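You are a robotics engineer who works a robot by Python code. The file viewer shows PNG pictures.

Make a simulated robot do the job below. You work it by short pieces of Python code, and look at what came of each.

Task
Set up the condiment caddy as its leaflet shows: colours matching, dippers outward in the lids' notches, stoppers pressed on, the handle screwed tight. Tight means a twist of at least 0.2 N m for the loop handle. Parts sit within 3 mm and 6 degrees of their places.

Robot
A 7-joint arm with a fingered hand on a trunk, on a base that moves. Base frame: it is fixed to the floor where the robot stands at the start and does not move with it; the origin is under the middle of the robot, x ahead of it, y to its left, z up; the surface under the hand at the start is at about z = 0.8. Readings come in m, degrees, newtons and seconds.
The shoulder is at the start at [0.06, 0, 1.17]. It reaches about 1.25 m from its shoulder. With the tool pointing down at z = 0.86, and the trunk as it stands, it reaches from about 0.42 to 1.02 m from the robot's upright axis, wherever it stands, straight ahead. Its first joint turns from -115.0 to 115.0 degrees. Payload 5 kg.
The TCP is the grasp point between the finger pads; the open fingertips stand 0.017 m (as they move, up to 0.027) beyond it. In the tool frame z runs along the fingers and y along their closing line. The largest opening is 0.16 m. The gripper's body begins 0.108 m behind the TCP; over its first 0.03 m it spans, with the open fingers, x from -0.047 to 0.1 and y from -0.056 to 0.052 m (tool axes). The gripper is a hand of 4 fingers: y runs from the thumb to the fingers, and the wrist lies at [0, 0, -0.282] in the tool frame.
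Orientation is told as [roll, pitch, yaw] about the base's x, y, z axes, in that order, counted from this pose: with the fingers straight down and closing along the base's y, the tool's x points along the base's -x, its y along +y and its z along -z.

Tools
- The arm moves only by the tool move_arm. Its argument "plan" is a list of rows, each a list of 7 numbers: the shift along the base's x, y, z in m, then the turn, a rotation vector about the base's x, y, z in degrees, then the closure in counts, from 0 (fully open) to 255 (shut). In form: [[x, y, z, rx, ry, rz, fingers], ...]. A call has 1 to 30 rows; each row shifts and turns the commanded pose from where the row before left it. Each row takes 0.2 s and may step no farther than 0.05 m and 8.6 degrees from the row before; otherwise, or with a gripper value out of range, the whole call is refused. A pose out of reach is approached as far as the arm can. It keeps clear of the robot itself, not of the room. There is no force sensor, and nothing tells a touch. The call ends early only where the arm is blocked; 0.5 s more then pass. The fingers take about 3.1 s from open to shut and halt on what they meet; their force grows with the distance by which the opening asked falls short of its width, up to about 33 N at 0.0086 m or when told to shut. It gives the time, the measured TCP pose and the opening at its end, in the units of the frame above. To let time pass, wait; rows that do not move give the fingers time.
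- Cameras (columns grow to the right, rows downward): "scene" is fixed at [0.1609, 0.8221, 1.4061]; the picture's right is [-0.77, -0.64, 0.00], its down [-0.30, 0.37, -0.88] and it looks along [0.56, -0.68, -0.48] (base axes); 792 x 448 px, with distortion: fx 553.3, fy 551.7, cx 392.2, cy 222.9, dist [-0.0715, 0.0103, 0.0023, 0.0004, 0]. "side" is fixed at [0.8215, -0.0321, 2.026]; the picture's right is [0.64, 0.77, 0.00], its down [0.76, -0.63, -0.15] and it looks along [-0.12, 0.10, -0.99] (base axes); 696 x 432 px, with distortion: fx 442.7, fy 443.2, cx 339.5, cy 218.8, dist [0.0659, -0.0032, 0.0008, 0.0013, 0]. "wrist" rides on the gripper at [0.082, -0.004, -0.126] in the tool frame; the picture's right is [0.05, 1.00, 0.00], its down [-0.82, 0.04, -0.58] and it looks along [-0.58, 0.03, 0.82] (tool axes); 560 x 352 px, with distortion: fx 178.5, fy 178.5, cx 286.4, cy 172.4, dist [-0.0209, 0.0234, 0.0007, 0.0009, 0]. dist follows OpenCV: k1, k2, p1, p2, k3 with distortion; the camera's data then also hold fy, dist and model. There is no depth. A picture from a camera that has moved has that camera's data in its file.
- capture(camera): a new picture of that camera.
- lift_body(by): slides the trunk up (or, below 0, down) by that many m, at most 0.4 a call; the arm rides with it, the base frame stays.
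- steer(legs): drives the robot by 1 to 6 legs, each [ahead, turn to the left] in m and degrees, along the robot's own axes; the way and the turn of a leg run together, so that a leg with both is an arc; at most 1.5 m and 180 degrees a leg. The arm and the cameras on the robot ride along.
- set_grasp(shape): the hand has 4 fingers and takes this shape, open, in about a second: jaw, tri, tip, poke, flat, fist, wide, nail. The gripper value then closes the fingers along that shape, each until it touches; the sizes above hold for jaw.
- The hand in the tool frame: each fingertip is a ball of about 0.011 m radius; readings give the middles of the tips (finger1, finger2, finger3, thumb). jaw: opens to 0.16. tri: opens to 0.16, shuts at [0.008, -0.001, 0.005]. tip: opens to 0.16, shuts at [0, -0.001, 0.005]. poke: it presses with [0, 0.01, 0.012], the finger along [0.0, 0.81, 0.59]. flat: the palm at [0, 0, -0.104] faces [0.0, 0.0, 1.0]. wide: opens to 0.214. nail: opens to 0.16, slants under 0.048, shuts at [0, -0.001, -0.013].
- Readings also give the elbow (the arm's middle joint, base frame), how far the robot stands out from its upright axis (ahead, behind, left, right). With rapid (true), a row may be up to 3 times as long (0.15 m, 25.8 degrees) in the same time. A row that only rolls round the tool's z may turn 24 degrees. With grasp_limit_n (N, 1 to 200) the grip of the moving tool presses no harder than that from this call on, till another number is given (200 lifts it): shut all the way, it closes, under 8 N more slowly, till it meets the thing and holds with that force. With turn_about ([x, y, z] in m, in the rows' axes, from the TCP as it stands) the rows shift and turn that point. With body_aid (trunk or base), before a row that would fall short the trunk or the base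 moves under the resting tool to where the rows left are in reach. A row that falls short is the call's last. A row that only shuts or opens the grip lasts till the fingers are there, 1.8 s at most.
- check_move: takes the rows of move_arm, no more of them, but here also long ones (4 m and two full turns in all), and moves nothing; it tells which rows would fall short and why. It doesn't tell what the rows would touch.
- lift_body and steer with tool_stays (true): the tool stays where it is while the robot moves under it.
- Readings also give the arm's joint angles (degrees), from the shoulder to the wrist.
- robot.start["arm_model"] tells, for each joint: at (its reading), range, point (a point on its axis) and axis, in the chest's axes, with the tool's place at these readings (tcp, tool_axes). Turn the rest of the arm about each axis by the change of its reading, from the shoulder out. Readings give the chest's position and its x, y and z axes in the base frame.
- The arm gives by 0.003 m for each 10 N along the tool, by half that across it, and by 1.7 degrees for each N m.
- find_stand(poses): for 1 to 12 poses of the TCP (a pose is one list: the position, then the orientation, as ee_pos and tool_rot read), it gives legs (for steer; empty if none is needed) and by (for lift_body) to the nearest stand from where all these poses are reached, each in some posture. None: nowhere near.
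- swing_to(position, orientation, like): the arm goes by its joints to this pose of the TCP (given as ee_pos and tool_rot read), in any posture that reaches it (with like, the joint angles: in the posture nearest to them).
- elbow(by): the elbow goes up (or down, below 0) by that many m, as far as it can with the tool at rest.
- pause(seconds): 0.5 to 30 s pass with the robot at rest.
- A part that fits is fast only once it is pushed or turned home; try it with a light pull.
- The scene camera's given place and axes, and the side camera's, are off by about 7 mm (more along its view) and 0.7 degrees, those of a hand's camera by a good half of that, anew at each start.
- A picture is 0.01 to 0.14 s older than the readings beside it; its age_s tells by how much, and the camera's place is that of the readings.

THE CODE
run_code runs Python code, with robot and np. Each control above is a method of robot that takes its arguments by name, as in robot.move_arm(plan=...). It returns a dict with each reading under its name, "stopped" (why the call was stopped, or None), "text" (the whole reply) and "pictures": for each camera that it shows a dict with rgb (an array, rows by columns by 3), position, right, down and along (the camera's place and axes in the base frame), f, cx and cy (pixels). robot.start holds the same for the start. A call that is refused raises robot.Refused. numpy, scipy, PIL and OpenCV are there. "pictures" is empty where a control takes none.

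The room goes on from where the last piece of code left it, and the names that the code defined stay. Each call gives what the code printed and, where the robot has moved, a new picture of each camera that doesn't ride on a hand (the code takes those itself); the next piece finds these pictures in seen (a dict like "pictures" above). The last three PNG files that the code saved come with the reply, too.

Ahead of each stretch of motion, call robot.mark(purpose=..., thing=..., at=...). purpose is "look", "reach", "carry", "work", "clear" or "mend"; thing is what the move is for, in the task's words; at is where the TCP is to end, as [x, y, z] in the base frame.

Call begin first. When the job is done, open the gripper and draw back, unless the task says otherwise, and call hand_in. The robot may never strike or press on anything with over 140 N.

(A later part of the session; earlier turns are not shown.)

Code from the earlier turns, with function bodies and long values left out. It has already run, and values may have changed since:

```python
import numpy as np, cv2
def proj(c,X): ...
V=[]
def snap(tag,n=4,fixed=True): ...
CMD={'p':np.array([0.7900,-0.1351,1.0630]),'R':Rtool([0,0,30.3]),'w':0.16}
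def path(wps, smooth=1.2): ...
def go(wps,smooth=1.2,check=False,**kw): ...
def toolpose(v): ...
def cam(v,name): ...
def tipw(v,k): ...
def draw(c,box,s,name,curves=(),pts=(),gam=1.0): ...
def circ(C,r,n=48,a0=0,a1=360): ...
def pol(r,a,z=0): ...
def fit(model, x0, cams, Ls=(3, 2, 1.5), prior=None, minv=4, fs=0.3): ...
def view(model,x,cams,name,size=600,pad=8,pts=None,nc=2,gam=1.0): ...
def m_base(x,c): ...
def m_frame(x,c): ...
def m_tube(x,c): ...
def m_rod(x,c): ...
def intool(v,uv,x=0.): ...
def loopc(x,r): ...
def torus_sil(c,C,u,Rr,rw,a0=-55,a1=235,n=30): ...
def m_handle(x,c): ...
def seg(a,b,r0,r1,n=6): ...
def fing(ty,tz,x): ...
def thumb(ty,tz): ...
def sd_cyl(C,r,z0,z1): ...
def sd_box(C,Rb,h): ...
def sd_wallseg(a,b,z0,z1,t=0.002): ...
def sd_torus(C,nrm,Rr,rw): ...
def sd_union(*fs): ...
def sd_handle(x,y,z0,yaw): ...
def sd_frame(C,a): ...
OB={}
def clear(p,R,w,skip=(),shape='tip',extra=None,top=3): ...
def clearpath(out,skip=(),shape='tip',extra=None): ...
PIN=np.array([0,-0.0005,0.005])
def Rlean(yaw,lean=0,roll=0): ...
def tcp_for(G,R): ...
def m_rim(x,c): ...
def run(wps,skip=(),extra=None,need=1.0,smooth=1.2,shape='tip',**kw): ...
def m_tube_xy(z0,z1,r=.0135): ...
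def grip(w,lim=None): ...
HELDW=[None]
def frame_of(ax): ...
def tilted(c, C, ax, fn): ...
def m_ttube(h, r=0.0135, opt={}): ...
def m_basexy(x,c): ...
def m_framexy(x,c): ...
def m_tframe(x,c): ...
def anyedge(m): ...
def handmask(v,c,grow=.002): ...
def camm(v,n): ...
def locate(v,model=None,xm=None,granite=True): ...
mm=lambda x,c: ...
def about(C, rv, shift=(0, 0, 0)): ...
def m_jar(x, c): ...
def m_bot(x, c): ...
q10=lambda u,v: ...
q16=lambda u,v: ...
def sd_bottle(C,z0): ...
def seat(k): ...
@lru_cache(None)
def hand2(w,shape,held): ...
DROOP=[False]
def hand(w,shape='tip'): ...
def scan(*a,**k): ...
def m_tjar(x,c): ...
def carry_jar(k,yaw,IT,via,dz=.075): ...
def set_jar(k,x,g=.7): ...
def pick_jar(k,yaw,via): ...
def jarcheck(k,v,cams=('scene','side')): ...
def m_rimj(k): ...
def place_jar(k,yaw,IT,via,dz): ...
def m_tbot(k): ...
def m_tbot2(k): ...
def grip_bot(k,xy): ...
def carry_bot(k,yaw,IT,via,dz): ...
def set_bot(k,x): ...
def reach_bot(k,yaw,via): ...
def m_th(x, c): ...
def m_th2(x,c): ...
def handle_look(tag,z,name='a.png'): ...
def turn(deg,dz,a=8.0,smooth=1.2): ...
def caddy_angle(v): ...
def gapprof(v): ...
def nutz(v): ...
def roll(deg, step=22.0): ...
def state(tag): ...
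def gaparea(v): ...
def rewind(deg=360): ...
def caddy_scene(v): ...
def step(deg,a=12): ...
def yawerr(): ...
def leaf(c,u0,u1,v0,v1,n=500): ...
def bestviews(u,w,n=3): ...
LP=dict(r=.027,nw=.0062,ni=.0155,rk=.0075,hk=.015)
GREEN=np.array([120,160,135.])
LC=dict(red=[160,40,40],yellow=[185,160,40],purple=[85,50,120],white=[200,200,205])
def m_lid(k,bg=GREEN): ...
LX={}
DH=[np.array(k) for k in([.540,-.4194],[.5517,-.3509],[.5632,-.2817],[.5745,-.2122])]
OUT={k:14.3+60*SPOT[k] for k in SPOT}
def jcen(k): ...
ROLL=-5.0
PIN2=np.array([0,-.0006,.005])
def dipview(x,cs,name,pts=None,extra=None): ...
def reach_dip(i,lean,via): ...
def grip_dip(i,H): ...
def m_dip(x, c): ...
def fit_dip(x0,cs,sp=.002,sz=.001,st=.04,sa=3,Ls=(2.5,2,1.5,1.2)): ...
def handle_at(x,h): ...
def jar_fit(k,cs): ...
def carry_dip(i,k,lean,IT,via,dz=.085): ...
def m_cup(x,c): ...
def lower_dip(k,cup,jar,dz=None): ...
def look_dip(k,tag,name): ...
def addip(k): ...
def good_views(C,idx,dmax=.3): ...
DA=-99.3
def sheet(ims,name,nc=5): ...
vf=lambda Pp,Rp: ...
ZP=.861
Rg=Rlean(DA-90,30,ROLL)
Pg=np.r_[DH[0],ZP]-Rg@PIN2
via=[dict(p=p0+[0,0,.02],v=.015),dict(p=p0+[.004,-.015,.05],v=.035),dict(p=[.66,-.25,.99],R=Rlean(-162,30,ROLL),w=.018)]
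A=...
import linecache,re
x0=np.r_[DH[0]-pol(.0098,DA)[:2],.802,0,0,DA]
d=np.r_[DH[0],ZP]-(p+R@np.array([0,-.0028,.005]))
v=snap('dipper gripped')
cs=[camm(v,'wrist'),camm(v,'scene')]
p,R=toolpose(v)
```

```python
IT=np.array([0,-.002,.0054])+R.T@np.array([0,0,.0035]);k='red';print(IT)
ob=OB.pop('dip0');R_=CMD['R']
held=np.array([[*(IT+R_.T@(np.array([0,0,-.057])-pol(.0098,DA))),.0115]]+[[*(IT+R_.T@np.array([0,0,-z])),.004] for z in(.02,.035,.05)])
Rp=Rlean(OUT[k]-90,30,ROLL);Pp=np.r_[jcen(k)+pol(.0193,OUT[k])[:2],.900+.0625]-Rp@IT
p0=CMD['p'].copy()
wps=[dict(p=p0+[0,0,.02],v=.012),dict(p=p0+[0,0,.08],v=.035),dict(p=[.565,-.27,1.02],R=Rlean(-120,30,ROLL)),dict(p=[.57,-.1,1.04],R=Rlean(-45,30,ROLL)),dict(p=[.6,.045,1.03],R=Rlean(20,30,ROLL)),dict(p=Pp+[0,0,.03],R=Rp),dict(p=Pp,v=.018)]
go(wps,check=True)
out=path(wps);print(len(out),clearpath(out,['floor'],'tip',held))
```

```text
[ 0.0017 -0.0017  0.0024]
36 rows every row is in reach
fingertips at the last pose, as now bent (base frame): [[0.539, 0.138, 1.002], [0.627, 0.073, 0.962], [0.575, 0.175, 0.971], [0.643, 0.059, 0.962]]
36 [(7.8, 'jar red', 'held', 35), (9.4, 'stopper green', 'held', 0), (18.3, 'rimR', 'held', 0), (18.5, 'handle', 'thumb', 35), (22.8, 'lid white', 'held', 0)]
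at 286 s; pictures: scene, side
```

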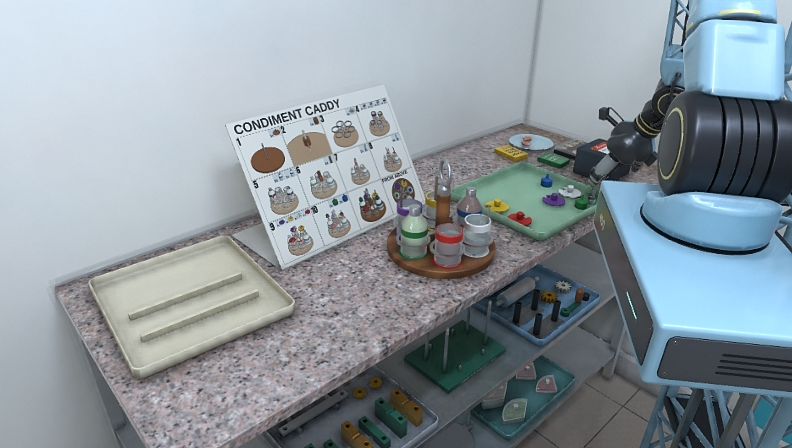

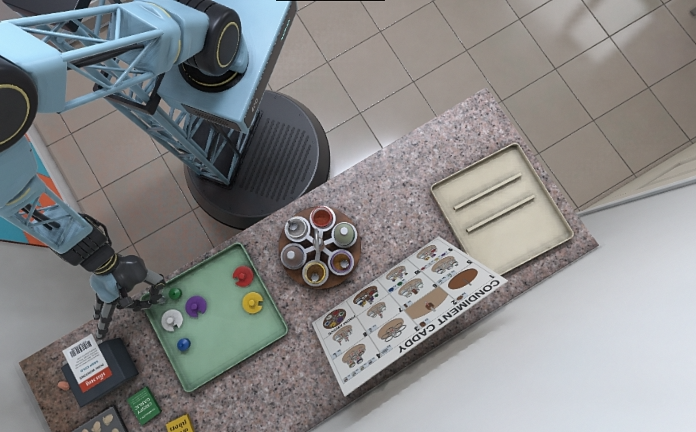

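```python
robot.mark(purpose='carry',thing='dipper',at=(Pp+[0,0,-.047]).tolist())
va=snap('before lift')
r=run([dict(p=p0+[0,0,.015],v=.008),dict(p=p0+[0.004,0.004,.08],v=.03)],extra=held,skip=['floor'],need=2)
v=snap('dipper lifted');locate(v);cs=[camm(v,'wrist'),camm(v,'scene')];p,R=toolpose(v)
G=p+R@IT;x0=np.array([*(G-pol(.0098,DA,.0625)),0,0,DA])
dipview(x0,cs,'a.png')
uv=[283,158];sheet([draw(cam(q,'wrist') if 0 else camm(q,'wrist'),[uv[0]-25,uv[1]-25,uv[0]+25,uv[1]+25],10,None,(),(),.6) for q in (V[-3],va,v)],'b.png',3)
```

```text
view 110 before lift cam in tool [ 0.0805 -0.0045 -0.1239] [-35.3735   0.0308  87.0206]
6 rows; clear [(8.9, 'stopper green', 'held', 2), (18.3, 'rimR', 'held', 0), (22.8, 'lid white', 'held', 0), (24.2, 'printer', 'idle', 0), (51.5, 'lid purple', 'held', 0)]
{'stopped': None, 'time_s': 287.2, 'ee_pos': [0.5398, -0.416, 0.947], 'tool_rot': [5.7, 29.9, 173.5], 'grip_width': 0.0, 'joint angles': [91.4, 27.0, -9.4, 130.2, 85.2, 27.4, -50.1], 'robot x, y, heading': [0.1814, 0.0515, 30.2], 'chest position': [0.183, 0.0484, 1.1693]}
tips [[0.0298, 0.0951, 0.0042], [-0.0008, 0.0086, 0.0065], [-0.0294, 0.0948, 0.0042], [0.0009, -0.0111, 0.0038]]
err mm [0.7 1.  2.7] deg [ 0.06 -0.03 -0.05]
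view 111 dipper lifted cam in tool [ 0.0819 -0.0033 -0.124 ] [-35.3304   0.0686  87.1917]
locate 63 granite; [ 1.  -1.6 -0.3] [ 0.08 -0.09  0.1 ] rms 0.08 tool-cmd [ 1.9 -1.4  1.3] tool-read [ 1.2 -2.3 -1.3]
at 287 s; pictures: scene, side, a.png, b.png
```

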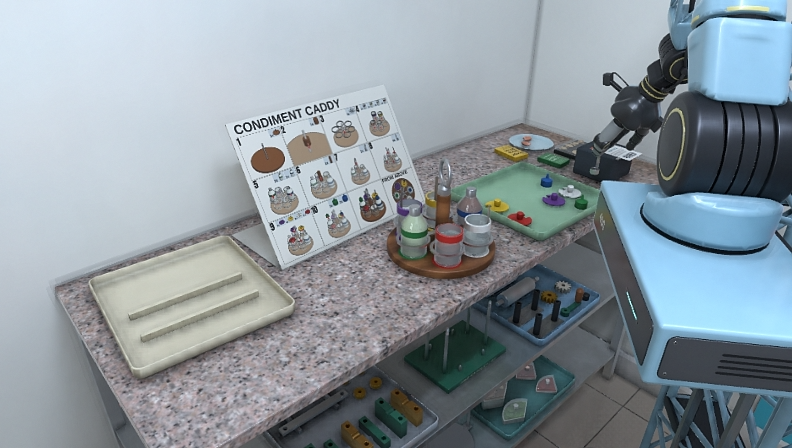

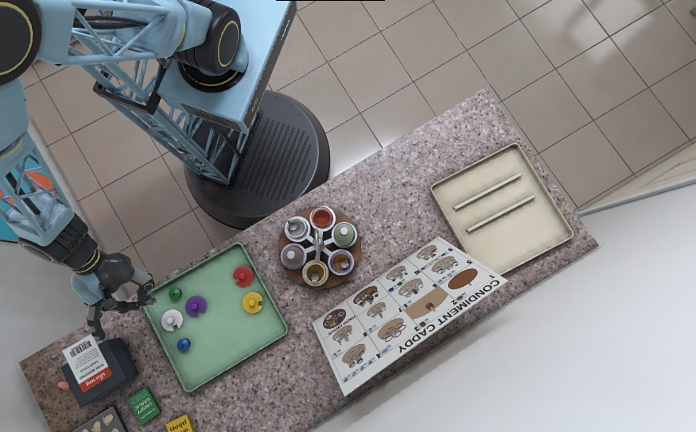

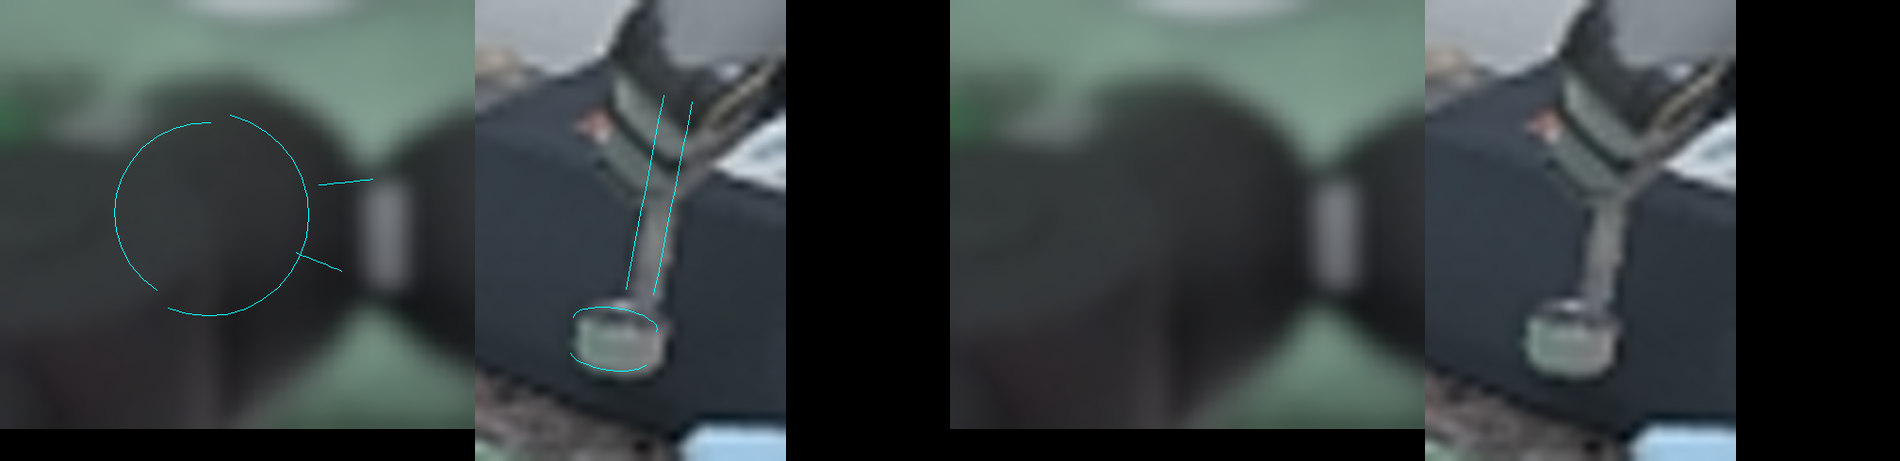

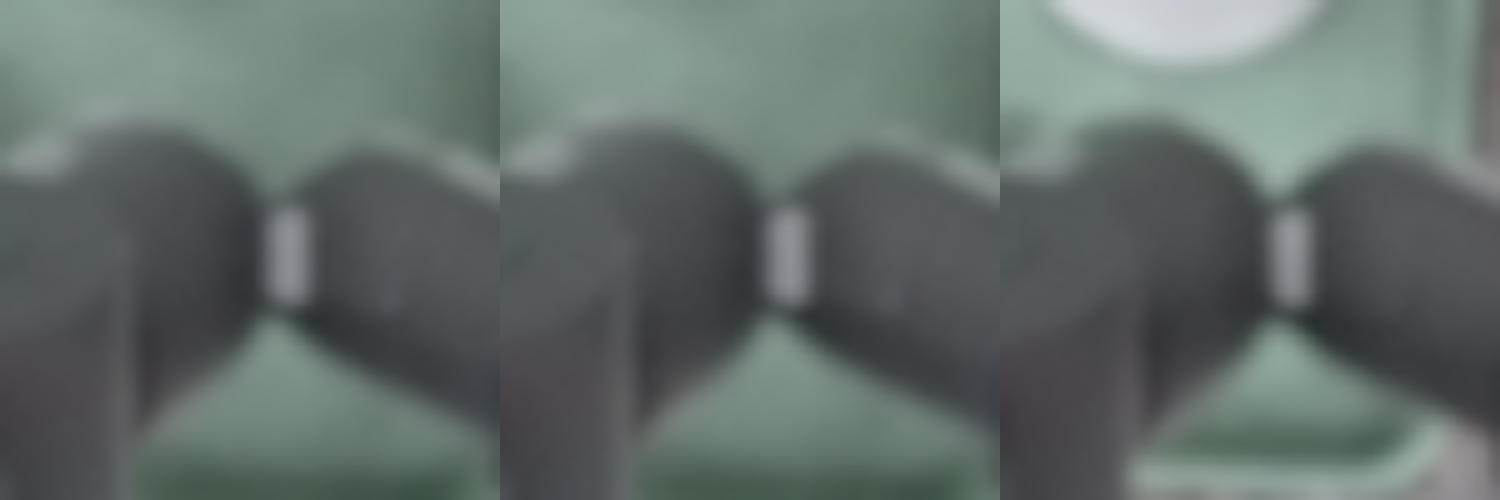

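```python
wps=[dict(p=[.6,-.28,1.01],R=Rlean(-125,30,ROLL),a=8.4),dict(p=[.615,-.12,1.06],R=Rlean(-55,30,ROLL),a=8.4),dict(p=[.615,.03,1.045],R=Rlean(10,30,ROLL),a=8.4),dict(p=Pp+[0,0,.03],R=Rp,a=8.4),dict(p=Pp,v=.022)]
go(wps,check=True,smooth=1.0)
r=run(wps,extra=held,skip=['floor'],need=5,smooth=1.0)
v=snap('dipper over red');locate(v);cs=[camm(v,'wrist'),camm(v,'scene')];p,R=toolpose(v)
G=p+R@IT;x0=np.array([*(G-pol(.0098,OUT[k],.0625)),0,0,OUT[k]]);print(x0,jcen(k))
dipview(x0,cs,'a.png',None,[(circ([*jcen(k),.887],.0229),{}),(circ([*jcen(k),.887],.0268),{})])
```

```text
31 rows every row is in reach
fingertips at the last pose, as now bent (base frame): [[0.55, 0.116, 0.986], [0.627, 0.073, 0.962], [0.586, 0.154, 0.956], [0.642, 0.059, 0.962]]
31 rows; clear [(7.8, 'jar red', 'held', 30), (18.5, 'handle', 'thumb', 30), (41.4, 'stopper green', 'held', 0), (43.6, 'jar white', 'held', 30), (45.4, 'frame', 'held', 30)]
{'stopped': None, 'time_s': 294.2, 'ee_pos': [0.634, 0.0707, 0.9649], 'tool_rot': [5.7, 30.0, 47.3], 'grip_width': 0.0, 'joint angles': [42.8, 29.4, 24.3, 124.5, -27.1, 60.9, -103.5], 'robot x, y, heading': [0.1814, 0.0516, 30.2], 'chest position': [0.1817, 0.0496, 1.1697]}
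tips [[0.0298, 0.0951, 0.0042], [-0.0008, 0.0086, 0.0065], [-0.0294, 0.0948, 0.0042], [0.0009, -0.0111, 0.0038]]
err mm [-1.3  2.1  1.1] deg [-0.13  0.04  0.15]
view 112 dipper over red cam in tool [ 0.0813 -0.0063 -0.1256] [-35.2878   0.0953  87.1701]
locate 103 granite; [-1.2 -0.3 -0.4] [-0.04  0.02  0.1 ] rms 0.08 tool-cmd [-0.1  0.8  0.5] tool-read [ 1.2 -1.3 -0.5]
[  0.6412   0.0594   0.9006   0.       0.     134.3   ] [0.648  0.0517]
at 294 s; pictures: scene, side, a.png
```

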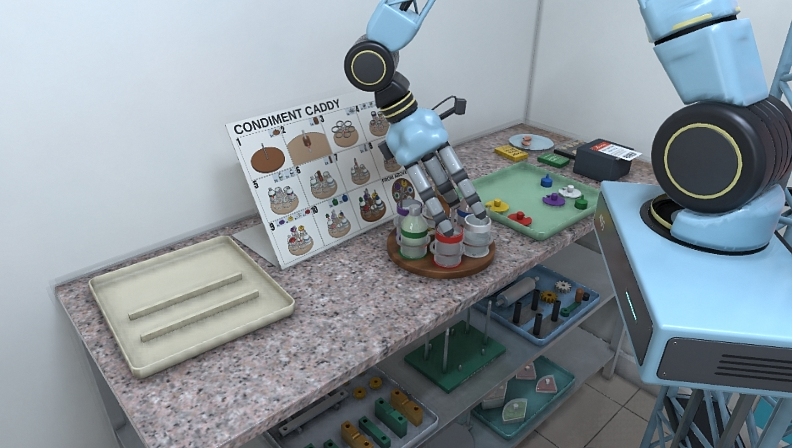

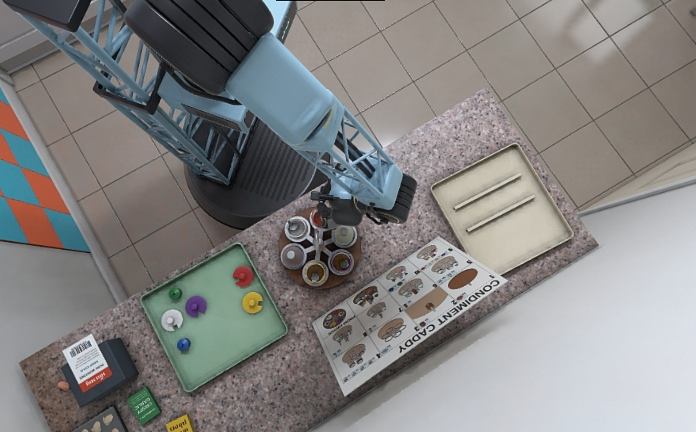

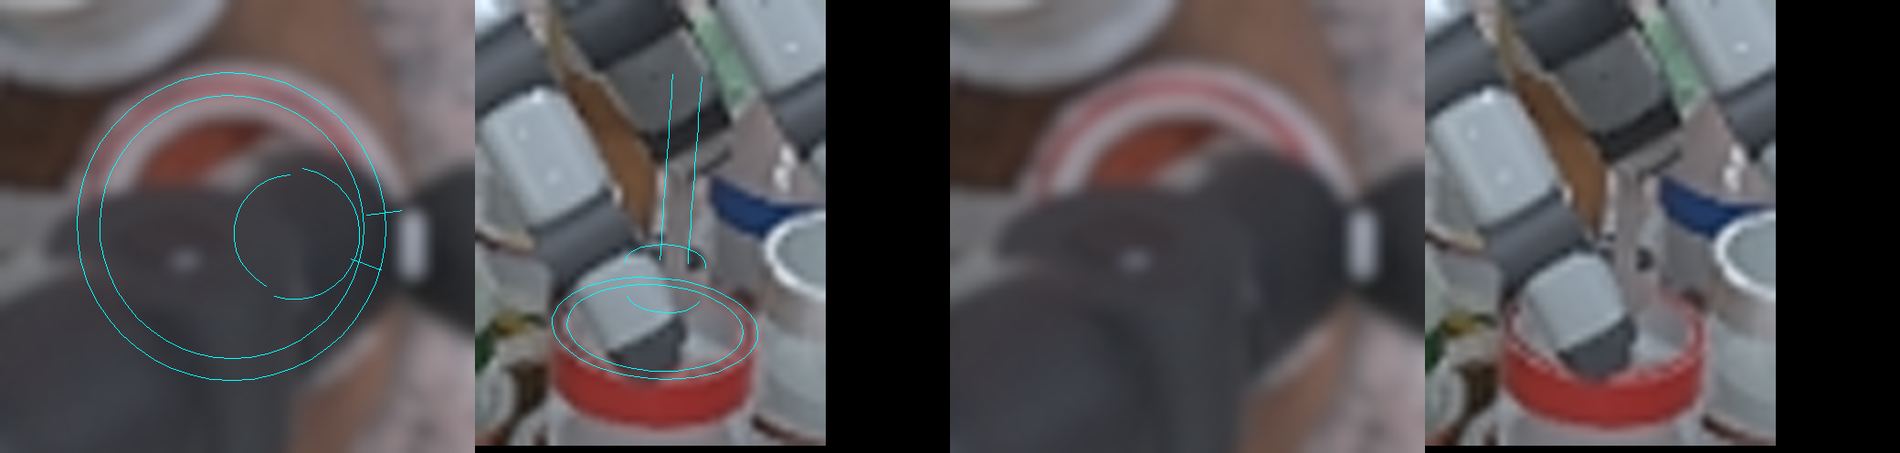

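```python
d=-pol(.0011,OUT[k]);p1=CMD['p']+d;dz=-.0482
go([dict(p=p1+[0,0,-.007],v=.007),dict(p=p1+[0,0,dz+.007],v=.012),dict(p=p1+[0,0,dz],v=.005)])
v=look_dip('red','dipper red down','a.png')
```

```text
{'stopped': None, 'time_s': 295.9, 'ee_pos': [0.6353, 0.0664, 0.9172], 'tool_rot': [5.8, 30.0, 47.1], 'grip_width': 0.0, 'joint angles': [41.3, 34.5, 22.2, 124.7, -30.1, 56.3, -100.5], 'robot x, y, heading': [0.1814, 0.0516, 30.2], 'chest position': [0.1816, 0.0495, 1.1697]}
tips [[0.0298, 0.0951, 0.0042], [-0.0008, 0.0086, 0.0065], [-0.0294, 0.0948, 0.0042], [0.0009, -0.0111, 0.0038]]
err mm [-0.8 -1.4  1.6] deg [-0.07  0.11 -0.1 ]
view 113 dipper red down cam in tool [ 0.08   -0.003  -0.1235] [-35.1958  -0.1007  86.9956]
locate 66 granite; [ 0.1 -0.8  1.5] [-0.   -0.02  0.02] rms 0.1 tool-cmd [-0.8 -0.9  0.7] tool-read [-0.   0.5 -0.9]
pinch [0.6345 0.0639 0.915 ] nominal [0.6345 0.0656 0.9152]
at 296 s; pictures: scene, side, a.png
```

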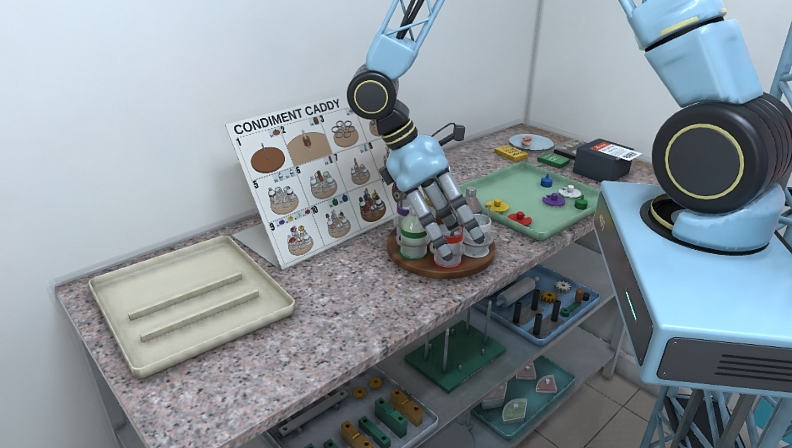

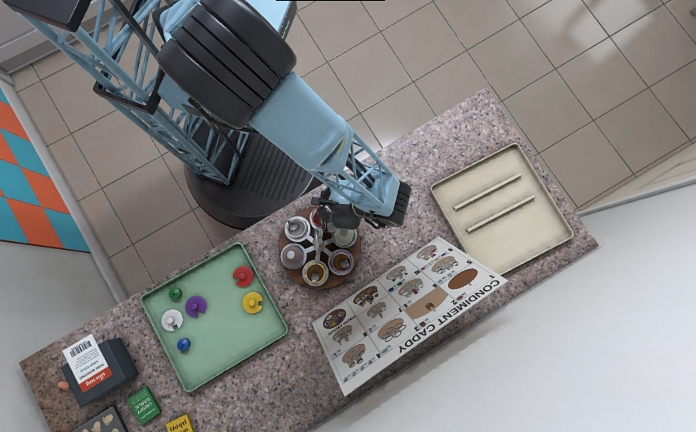

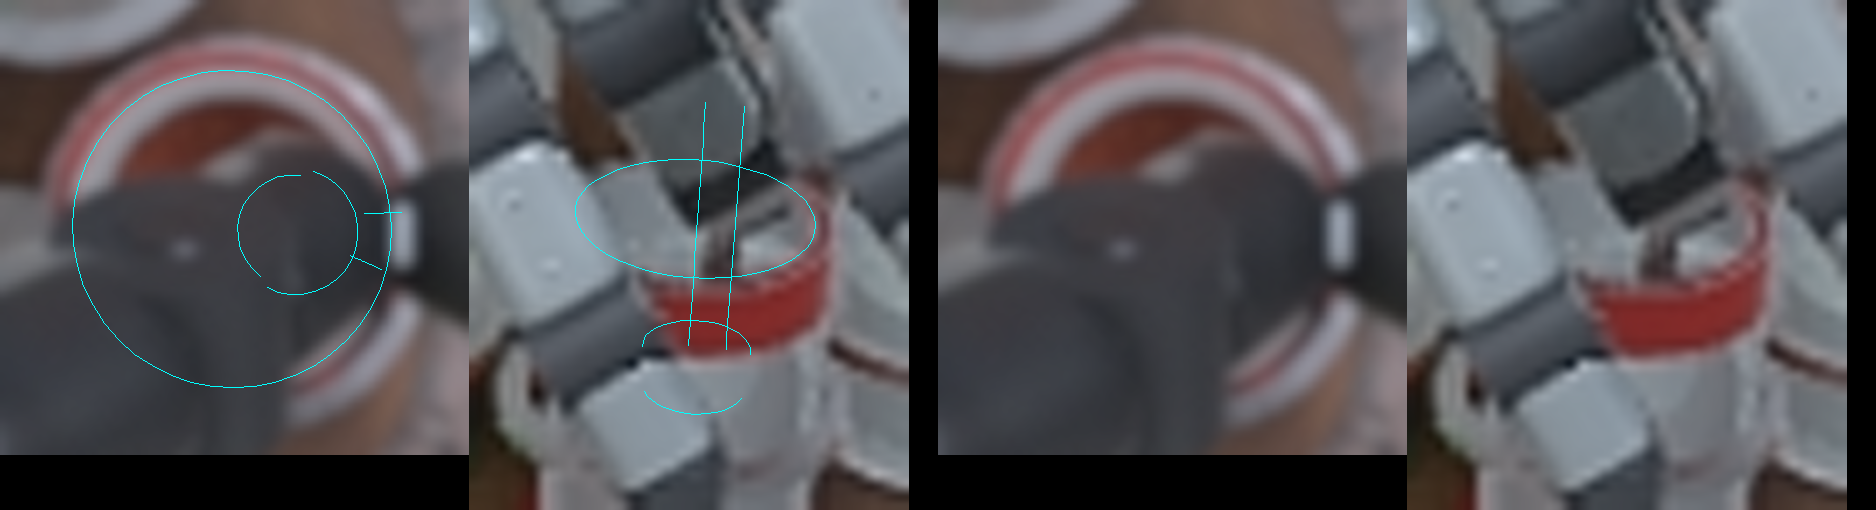

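```python
go([dict(p=CMD['p']+[.0007,.0012,-.0008],v=.005)])
robot.mark(purpose='clear',thing='dipper',at=(CMD['p']+[0,0,.06]).tolist())
grip(.016);HELDW[0]=None
v=look_dip('red','dipper red released','a.png');addip('red')
p0=CMD['p'].copy()
print(LP,LX)
```

```text
{'stopped': None, 'time_s': 296.6, 'ee_pos': [0.6366, 0.0686, 0.9176], 'tool_rot': [5.7, 29.9, 47.1], 'grip_width': 0.0, 'joint angles': [41.1, 34.5, 22.3, 124.6, -30.1, 56.4, -100.4], 'robot x, y, heading': [0.1814, 0.0516, 30.2], 'chest position': [0.1815, 0.0496, 1.1697]}
tips [[0.0298, 0.0951, 0.0042], [-0.0008, 0.0086, 0.0065], [-0.0294, 0.0948, 0.0042], [0.0009, -0.0111, 0.0038]]
err mm [-0.2 -0.4  2.8] deg [-0.06 -0.03 -0.05]
{'stopped': None, 'time_s': 298.2, 'ee_pos': [0.6366, 0.0685, 0.9176], 'tool_rot': [5.7, 29.9, 47.1], 'grip_width': 0.0168, 'joint angles': [41.2, 34.5, 22.3, 124.6, -30.1, 56.4, -100.4], 'robot x, y, heading': [0.1814, 0.0516, 30.2], 'chest position': [0.1815, 0.0495, 1.1697]}
tips [[0.0298, 0.1231, -0.0138], [-0.0001, 0.0196, 0.0058], [-0.0303, 0.1244, -0.0135], [0.0005, -0.0199, 0.0042]]
view 114 dipper red released cam in tool [ 0.0813 -0.0038 -0.125 ] [-35.297    0.0517  86.9784]
locate 74 granite; [-1.  -0.9 -0.7] [-0.08  0.    0.05] rms 0.1 tool-cmd [-0.9 -0.6  1.6] tool-read [-0.7 -0.1 -1.1]
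pinch [0.6351 0.0654 0.9151] nominal [0.6345 0.0656 0.9152]
{'r': 0.027, 'nw': 0.0062, 'ni': 0.0155, 'rk': 0.0075, 'hk': 0.015} {'red': array([   0.6286,   -0.2109,    0.808 , -100.8546,    0.0279,    0.005 ,    0.0135,    0.0075,    0.015 ]), 'yellow': array([ 0.7018, -0.2338,  0.8064, 45.0067,  0.0283,  0.0053,  0.0157,  0.0075,  0.015 ]), 'purple': array([ 0.6118, -0.3555,  0.8075, -8.6023,  0.0283,  0.0058,  0.0195,  0.0075,  0.015 ]), 'white': array([  0.6   ,  -0.4243,   0.8092, -10.6997,   0.0279,   0.0058,   0.0152,   0.0075,   0.015 ])}
at 298 s; pictures: scene, side, a.png
```

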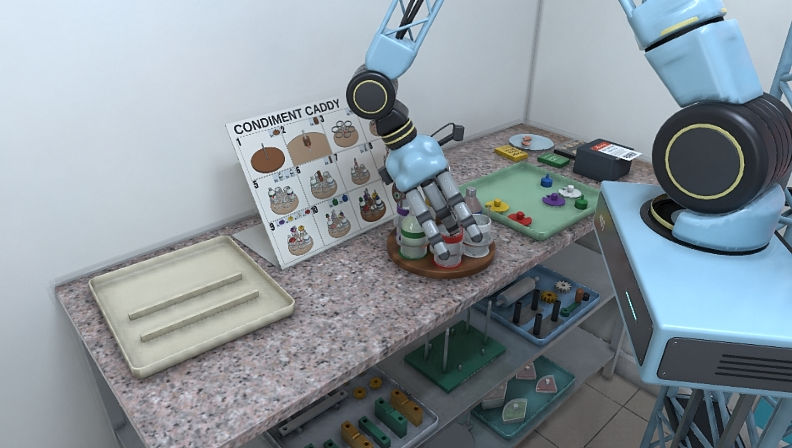

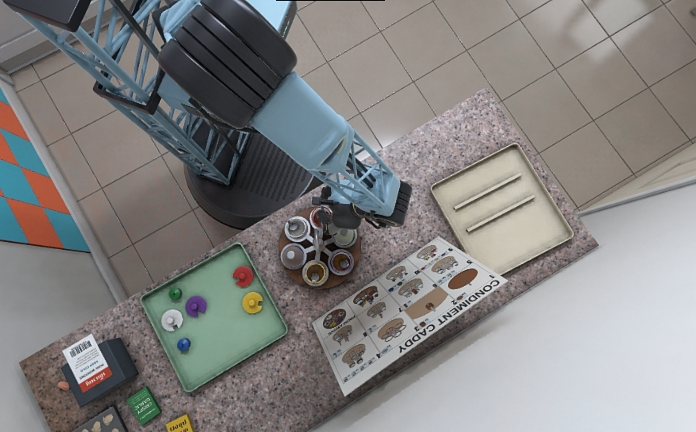

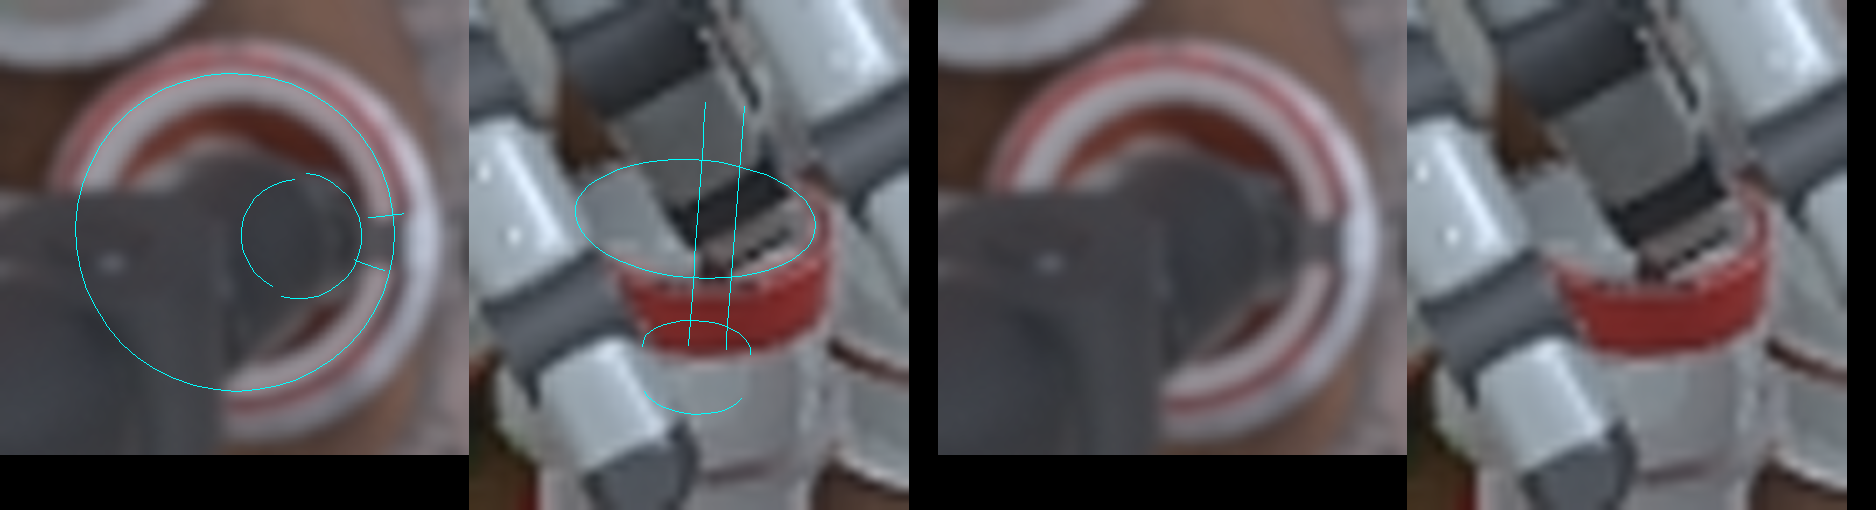

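```python
def crops(C,idx,half=.04,size=380,gam=.85,curves=None):
    ims=[]
    for i in idx:
        c=camm(V[i],'wrist') if isinstance(i,int) else i
        uv=proj(c,np.array([C]))[0];d=(C-c['position'])@c['along'];h=half*(178.5 if c['img'].shape[1]==560 else 553 if c['img'].shape[1]==792 else 443)/d
        ims.append(draw(c,[uv[0]-h,uv[1]-h,uv[0]+h,uv[1]+h],max(1,int(size/(2*h))),curves,(),(),gam))
    return ims
for k in LX: print(k,[(a,float(b),c) for a,b,c,d in good_views(LX[k][:3],range(len(V)),.27) if d])
ims=[]
for k,idx in (('purple',[108,103,98,99,94]),('white',[108,109,103,98,99]),('red',[93,94,98,99,103]),('yellow',[93,94,98,99,105])):
    ims+=crops(LX[k][:3]+[0,0,.005],idx)
sheet(ims,'a.png',5)
```

```text
red [(32, 0.256, 7), (33, 0.237, 6), (93, 0.193, 171), (94, 0.172, 174), (98, 0.202, 126), (99, 0.186, 126), (104, 0.258, 60)]
yellow [(16, 0.198, -177), (22, 0.235, -156), (33, 0.27, -6)]
purple [(16, 0.268, -139), (28, 0.258, -117), (29, 0.238, -118), (93, 0.24, -122), (94, 0.226, -122), (98, 0.204, -138), (99, 0.188, -139), (103, 0.246, -18), (104, 0.223, -20), (108, 0.249, 37), (109, 0.228, 37)]
white [(19, 0.234, -157), (29, 0.263, -109), (98, 0.238, -122), (99, 0.224, -123), (103, 0.256, -63), (104, 0.235, -64), (108, 0.24, -19), (109, 0.218, -17)]
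at 298 s; pictures: a.png
```

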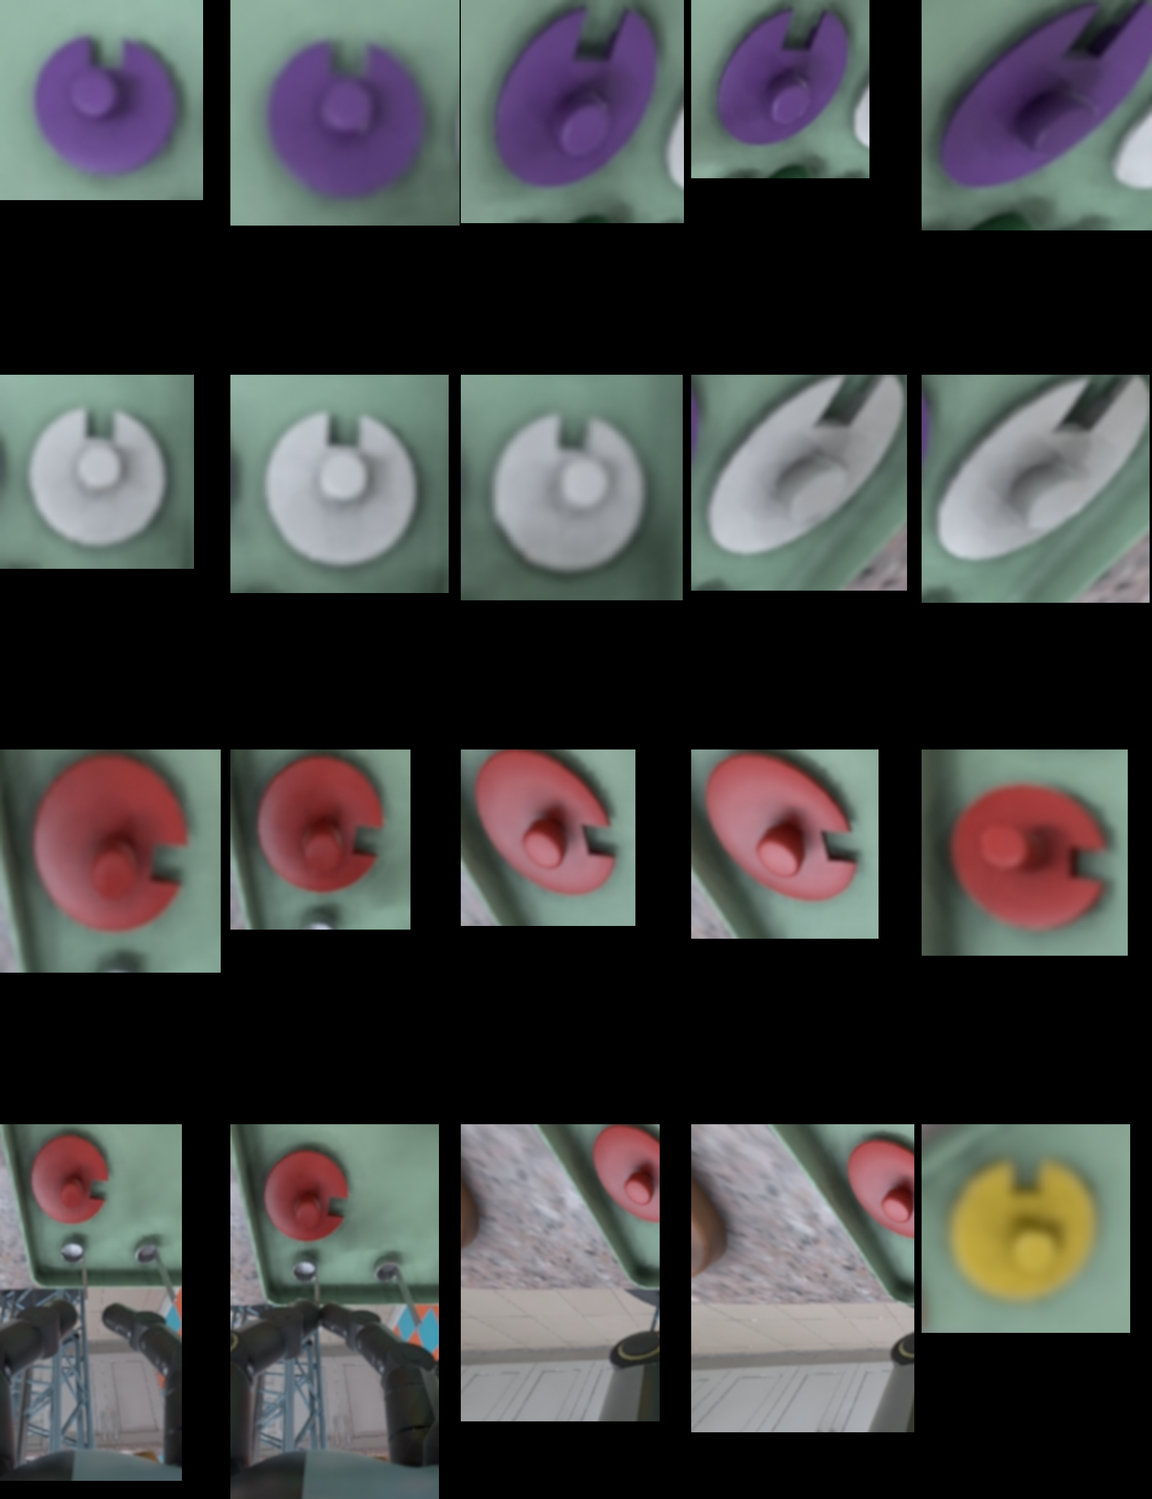

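```python
LD=dict(r=.028,t=.003,nw=.006,ni=.015,rk=.0075,hk=.015)
def m_lid2(k,bg=GREEN,knob=True,notch=True,usecol=True):
    col=bg-np.array(LC[k],float);col/=np.linalg.norm(col)*1.5
    def m(x,c): # disc top centre xyz, notch dir, tx, ty, [dims]
        r,t,nw,ni,rk,hk=(x[6:12] if len(x)>6 else LD.values());u=pol(1,x[3]);w=pol(1,x[3]+90);a=np.degrees(np.arcsin(nw/r))+8;ez=np.array([0,0,1.])
        def fn(cl):
            cp=cl['position'];o={'ref':np.zeros(3)}
            if usecol: o['col']=col
            Pp=circ([0,0,0],r,56,x[3]+a,x[3]+360-a);s=((cp-Pp)[:,:2]*Pp[:,:2]).sum(1)/r/np.linalg.norm(cp)
            Pp[:,2]=-t*np.clip(.5+s*10,0,1);out=[(Pp,o)]
            if notch:
                for sg in(1,-1):
                    zz=-t*np.clip(.5+(-sg*w@(cp-sg*w*nw))/np.linalg.norm(cp)*10,0,1)
                    out.append((np.linspace(u*(ni+.003)+sg*w*nw,u*(r-.003)+sg*w*nw,6)+ez*zz,{**o,'ref':u*.02+sg*w*.03}))
                out.append((np.linspace(u*ni-w*nw*.6,u*ni+w*nw*.6,6),{**o,'keep':np.ones(6,bool)*(u@cp<.03)*(u@cp>-.3)}))
            if knob: out.append((circ([0,0,hk],rk,30),{'ref':ez*hk,'sign':0}))
            return out
        return tilted(c,x[:3],np.array([x[4],x[5],1]),fn)
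    return m
LV={'purple':[108,109,103,104,98,99],'white':[108,109,103,104,98,99],'red':[93,94,98,99,103,104],'yellow':[16,22,105,106,103]}
LF={};ims=[]
for k,idx in LV.items():
    cs=[camm(V[i],'wrist') for i in idx]
    x=fit(m_lid2(k),[*LX[k][:2],.8105,LX[k][3],0,0,*LD.values()],cs,Ls=(2.5,2,1.5),prior=[.003,.003,.002,10,1e-4,1e-4,.001,.001,.001,.002,.001,.002],minv=3);print(k,x,round(fit.rms,2));LF[k]=x
    ims+=view(m_lid2(k),x,cs[::2],None,420,6,fit.pts[::2],gam=.85)
sheet(ims,'a.png',6)
```

```text
purple [  0.6114  -0.3555   0.8089 -10.5121  -0.       0.       0.0277   0.0039   0.0067   0.015    0.0077   0.0162] 0.28
white [ 0.5999 -0.4244  0.8095 -9.8709 -0.      0.      0.028   0.0001  0.006   0.0152  0.0076  0.015 ] 0.15
red [   0.6283   -0.2107    0.8083 -101.6452   -0.        0.        0.028     0.003     0.0058    0.0152    0.0075    0.0168] 0.33
yellow [ 0.701  -0.2335  0.8082 43.3233 -0.      0.      0.0281  0.0012  0.0059  0.015   0.0073  0.0161] 0.28
at 298 s; pictures: a.png
```

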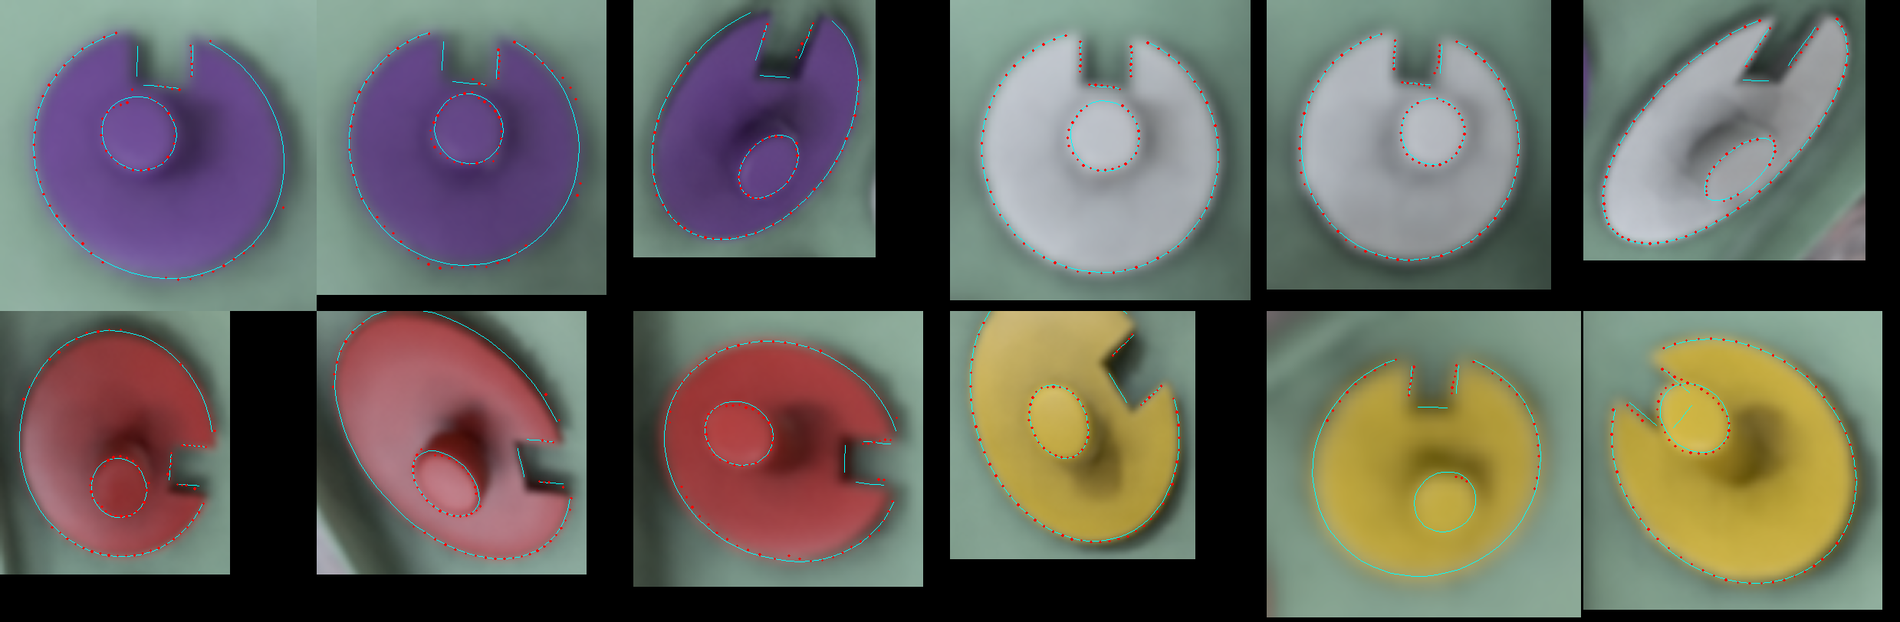

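```python
LD.update(r=.028,t=.0025,nw=.006,ni=.015,rk=.0075,hk=.016)
for k in LF: LF[k]=np.array([*LF[k][:2],.809,LF[k][3]])
print(PIN,PIN2,ROLL)
print({k:len(s) for k,s in hand(.015).items()})
def lidpose(C,ang,de,lean,roll):
    R=Rlean(ang+de-180,lean,roll);return np.array(C)-R@np.array([0,-.0015,.005]),R
HP=.0125 # ball centres above disc top
res={}
for k in LF:
    print('==',k)
    for de in (-25,0,15,25,35,145,155,180,205):
        best=[]
        for lean in (-20,-10,0,10,20):
            for roll in (-5,0,5):
                Pp,Rp=lidpose([*jcen(k),.890+HP],OUT[k],de,lean,roll);Pg,Rg=lidpose([*LF[k][:2],.809+HP],LF[k][3],de,lean,roll)
                DROOP[0]=True;a=clear(Pp,Rp,.015,['jar '+k],top=1)[0];g=clear(Pg,Rg,.015,['lid '+k],top=1)[0];DROOP[0]=False
                b=clear(Pp,Rp,.025,['jar '+k],top=1)[0];h=clear(Pg,Rg,.027,['lid '+k],top=1)[0]
                best.append((min(a[0],b[0],g[0],h[0])-abs(lean)*.02,lean,roll,min(a,b),min(g,h)))
        best.sort(reverse=True);print(de,round(LF[k][3]+de-180),round(OUT[k]+de-180),best[0][1:])
```

```text
@lru_cache(None)
[ 0.     -0.0005  0.005 ] [ 0.     -0.0006  0.005 ] -5.0
{'thumb': 19, 'mid': 19, 'idle': 38, 'palm': 81, 'cam': 7, 'wrist': 5}
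== purple
-25 -216 -191 (-10, -5, (4.2, 'dip purple', 'thumb'), (0.4, 'rimR', 'idle'))
0 -191 -166 (-20, -5, (-3.0, 'dip yellow', 'idle'), (1.9, 'rimR', 'idle'))
15 -176 -151 (0, -5, (7.0, 'dip yellow', 'idle'), (1.7, 'stopper blue', 'idle'))
25 -166 -141 (10, -5, (0.8, 'handle', 'palm'), (-5.8, 'stopper blue', 'idle'))
35 -156 -131 (0, -5, (3.2, 'dip purple', 'mid'), (-5.7, 'stopper blue', 'idle'))
145 -46 -21 (0, 0, (3.2, 'dip purple', 'mid'), (6.8, 'floor', 'mid'))
155 -36 -11 (0, 0, (6.1, 'dip purple', 'mid'), (6.8, 'floor', 'mid'))
180 -11 14 (10, -5, (6.0, 'bottle green', 'idle'), (5.1, 'floor', 'thumb'))
205 14 39 (0, -5, (4.4, 'dip purple', 'thumb'), (5.1, 'floor', 'thumb'))
== white
-25 -215 -11 (-10, -5, (4.2, 'dip white', 'thumb'), (3.6, 'printer', 'idle'))
0 -190 14 (-20, -5, (-2.8, 'dip red', 'idle'), (1.9, 'rimR', 'mid'))
15 -175 29 (-10, -5, (9.1, 'dip white', 'mid'), (3.0, 'rimR', 'mid'))
25 -165 39 (-10, -5, (6.3, 'dip white', 'mid'), (4.6, 'rimR', 'mid'))
35 -155 49 (0, 0, (3.2, 'dip white', 'mid'), (4.3, 'rimR', 'mid'))
145 -45 159 (0, 0, (3.2, 'dip white', 'mid'), (5.7, 'rimR', 'thumb'))
155 -35 169 (10, 0, (6.3, 'dip white', 'mid'), (3.0, 'rimR', 'thumb'))
180 -10 194 (10, 0, (4.6, 'bottle blue', 'idle'), (1.2, 'rimR', 'thumb'))
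205 15 219 (-10, 0, (2.6, 'handle', 'idle'), (3.0, 'rimR', 'thumb'))
== red
-25 -307 -71 (0, -5, (4.4, 'dip red', 'thumb'), (3.8, 'rimR', 'idle'))
0 -282 -46 (0, -5, (2.3, 'bottle green', 'idle'), (1.0, 'rimR', 'idle'))
15 -267 -31 (10, -5, (3.3, 'handle', 'palm'), (2.2, 'rimR', 'idle'))
25 -257 -21 (0, -5, (6.2, 'dip red', 'mid'), (1.8, 'rimR', 'idle'))
35 -247 -11 (-10, -5, (3.4, 'dip red', 'mid'), (5.1, 'floor', 'thumb'))
145 -137 99 (0, -5, (3.2, 'dip red', 'mid'), (5.1, 'floor', 'thumb'))
155 -127 109 (0, -5, (6.2, 'dip red', 'mid'), (5.1, 'floor', 'thumb'))
180 -102 134 (20, -5, (-3.1, 'dip white', 'idle'), (-1.8, 'lid yellow', 'idle'))
205 -77 159 (0, -5, (4.4, 'dip red', 'thumb'), (5.1, 'floor', 'thumb'))
== yellow
-25 -162 109 (0, 0, (4.4, 'dip yellow', 'thumb'), (6.8, 'floor', 'mid'))
0 -137 134 (-10, -5, (6.5, 'bottle blue', 'idle'), (5.1, 'floor', 'thumb'))
15 -122 149 (0, -5, (8.9, 'dip yellow', 'mid'), (4.5, 'rimR', 'idle'))
25 -112 159 (0, -5, (6.2, 'dip yellow', 'mid'), (4.4, 'rimR', 'idle'))
35 -102 169 (0, 0, (3.2, 'dip yellow', 'mid'), (3.3, 'rimR', 'idle'))
145 8 279 (0, 0, (3.2, 'dip yellow', 'mid'), (4.7, 'frame', 'idle'))
155 18 289 (0, 5, (6.1, 'dip yellow', 'mid'), (-0.8, 'bottle blue', 'idle'))
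180 43 314 (20, -5, (-3.7, 'dip purple', 'idle'), (5.1, 'floor', 'thumb'))
205 68 339 (0, -5, (4.4, 'dip yellow', 'thumb'), (-0.8, 'rimR', 'idle'))
at 298 s; pictures: none, as the robot has not moved
```

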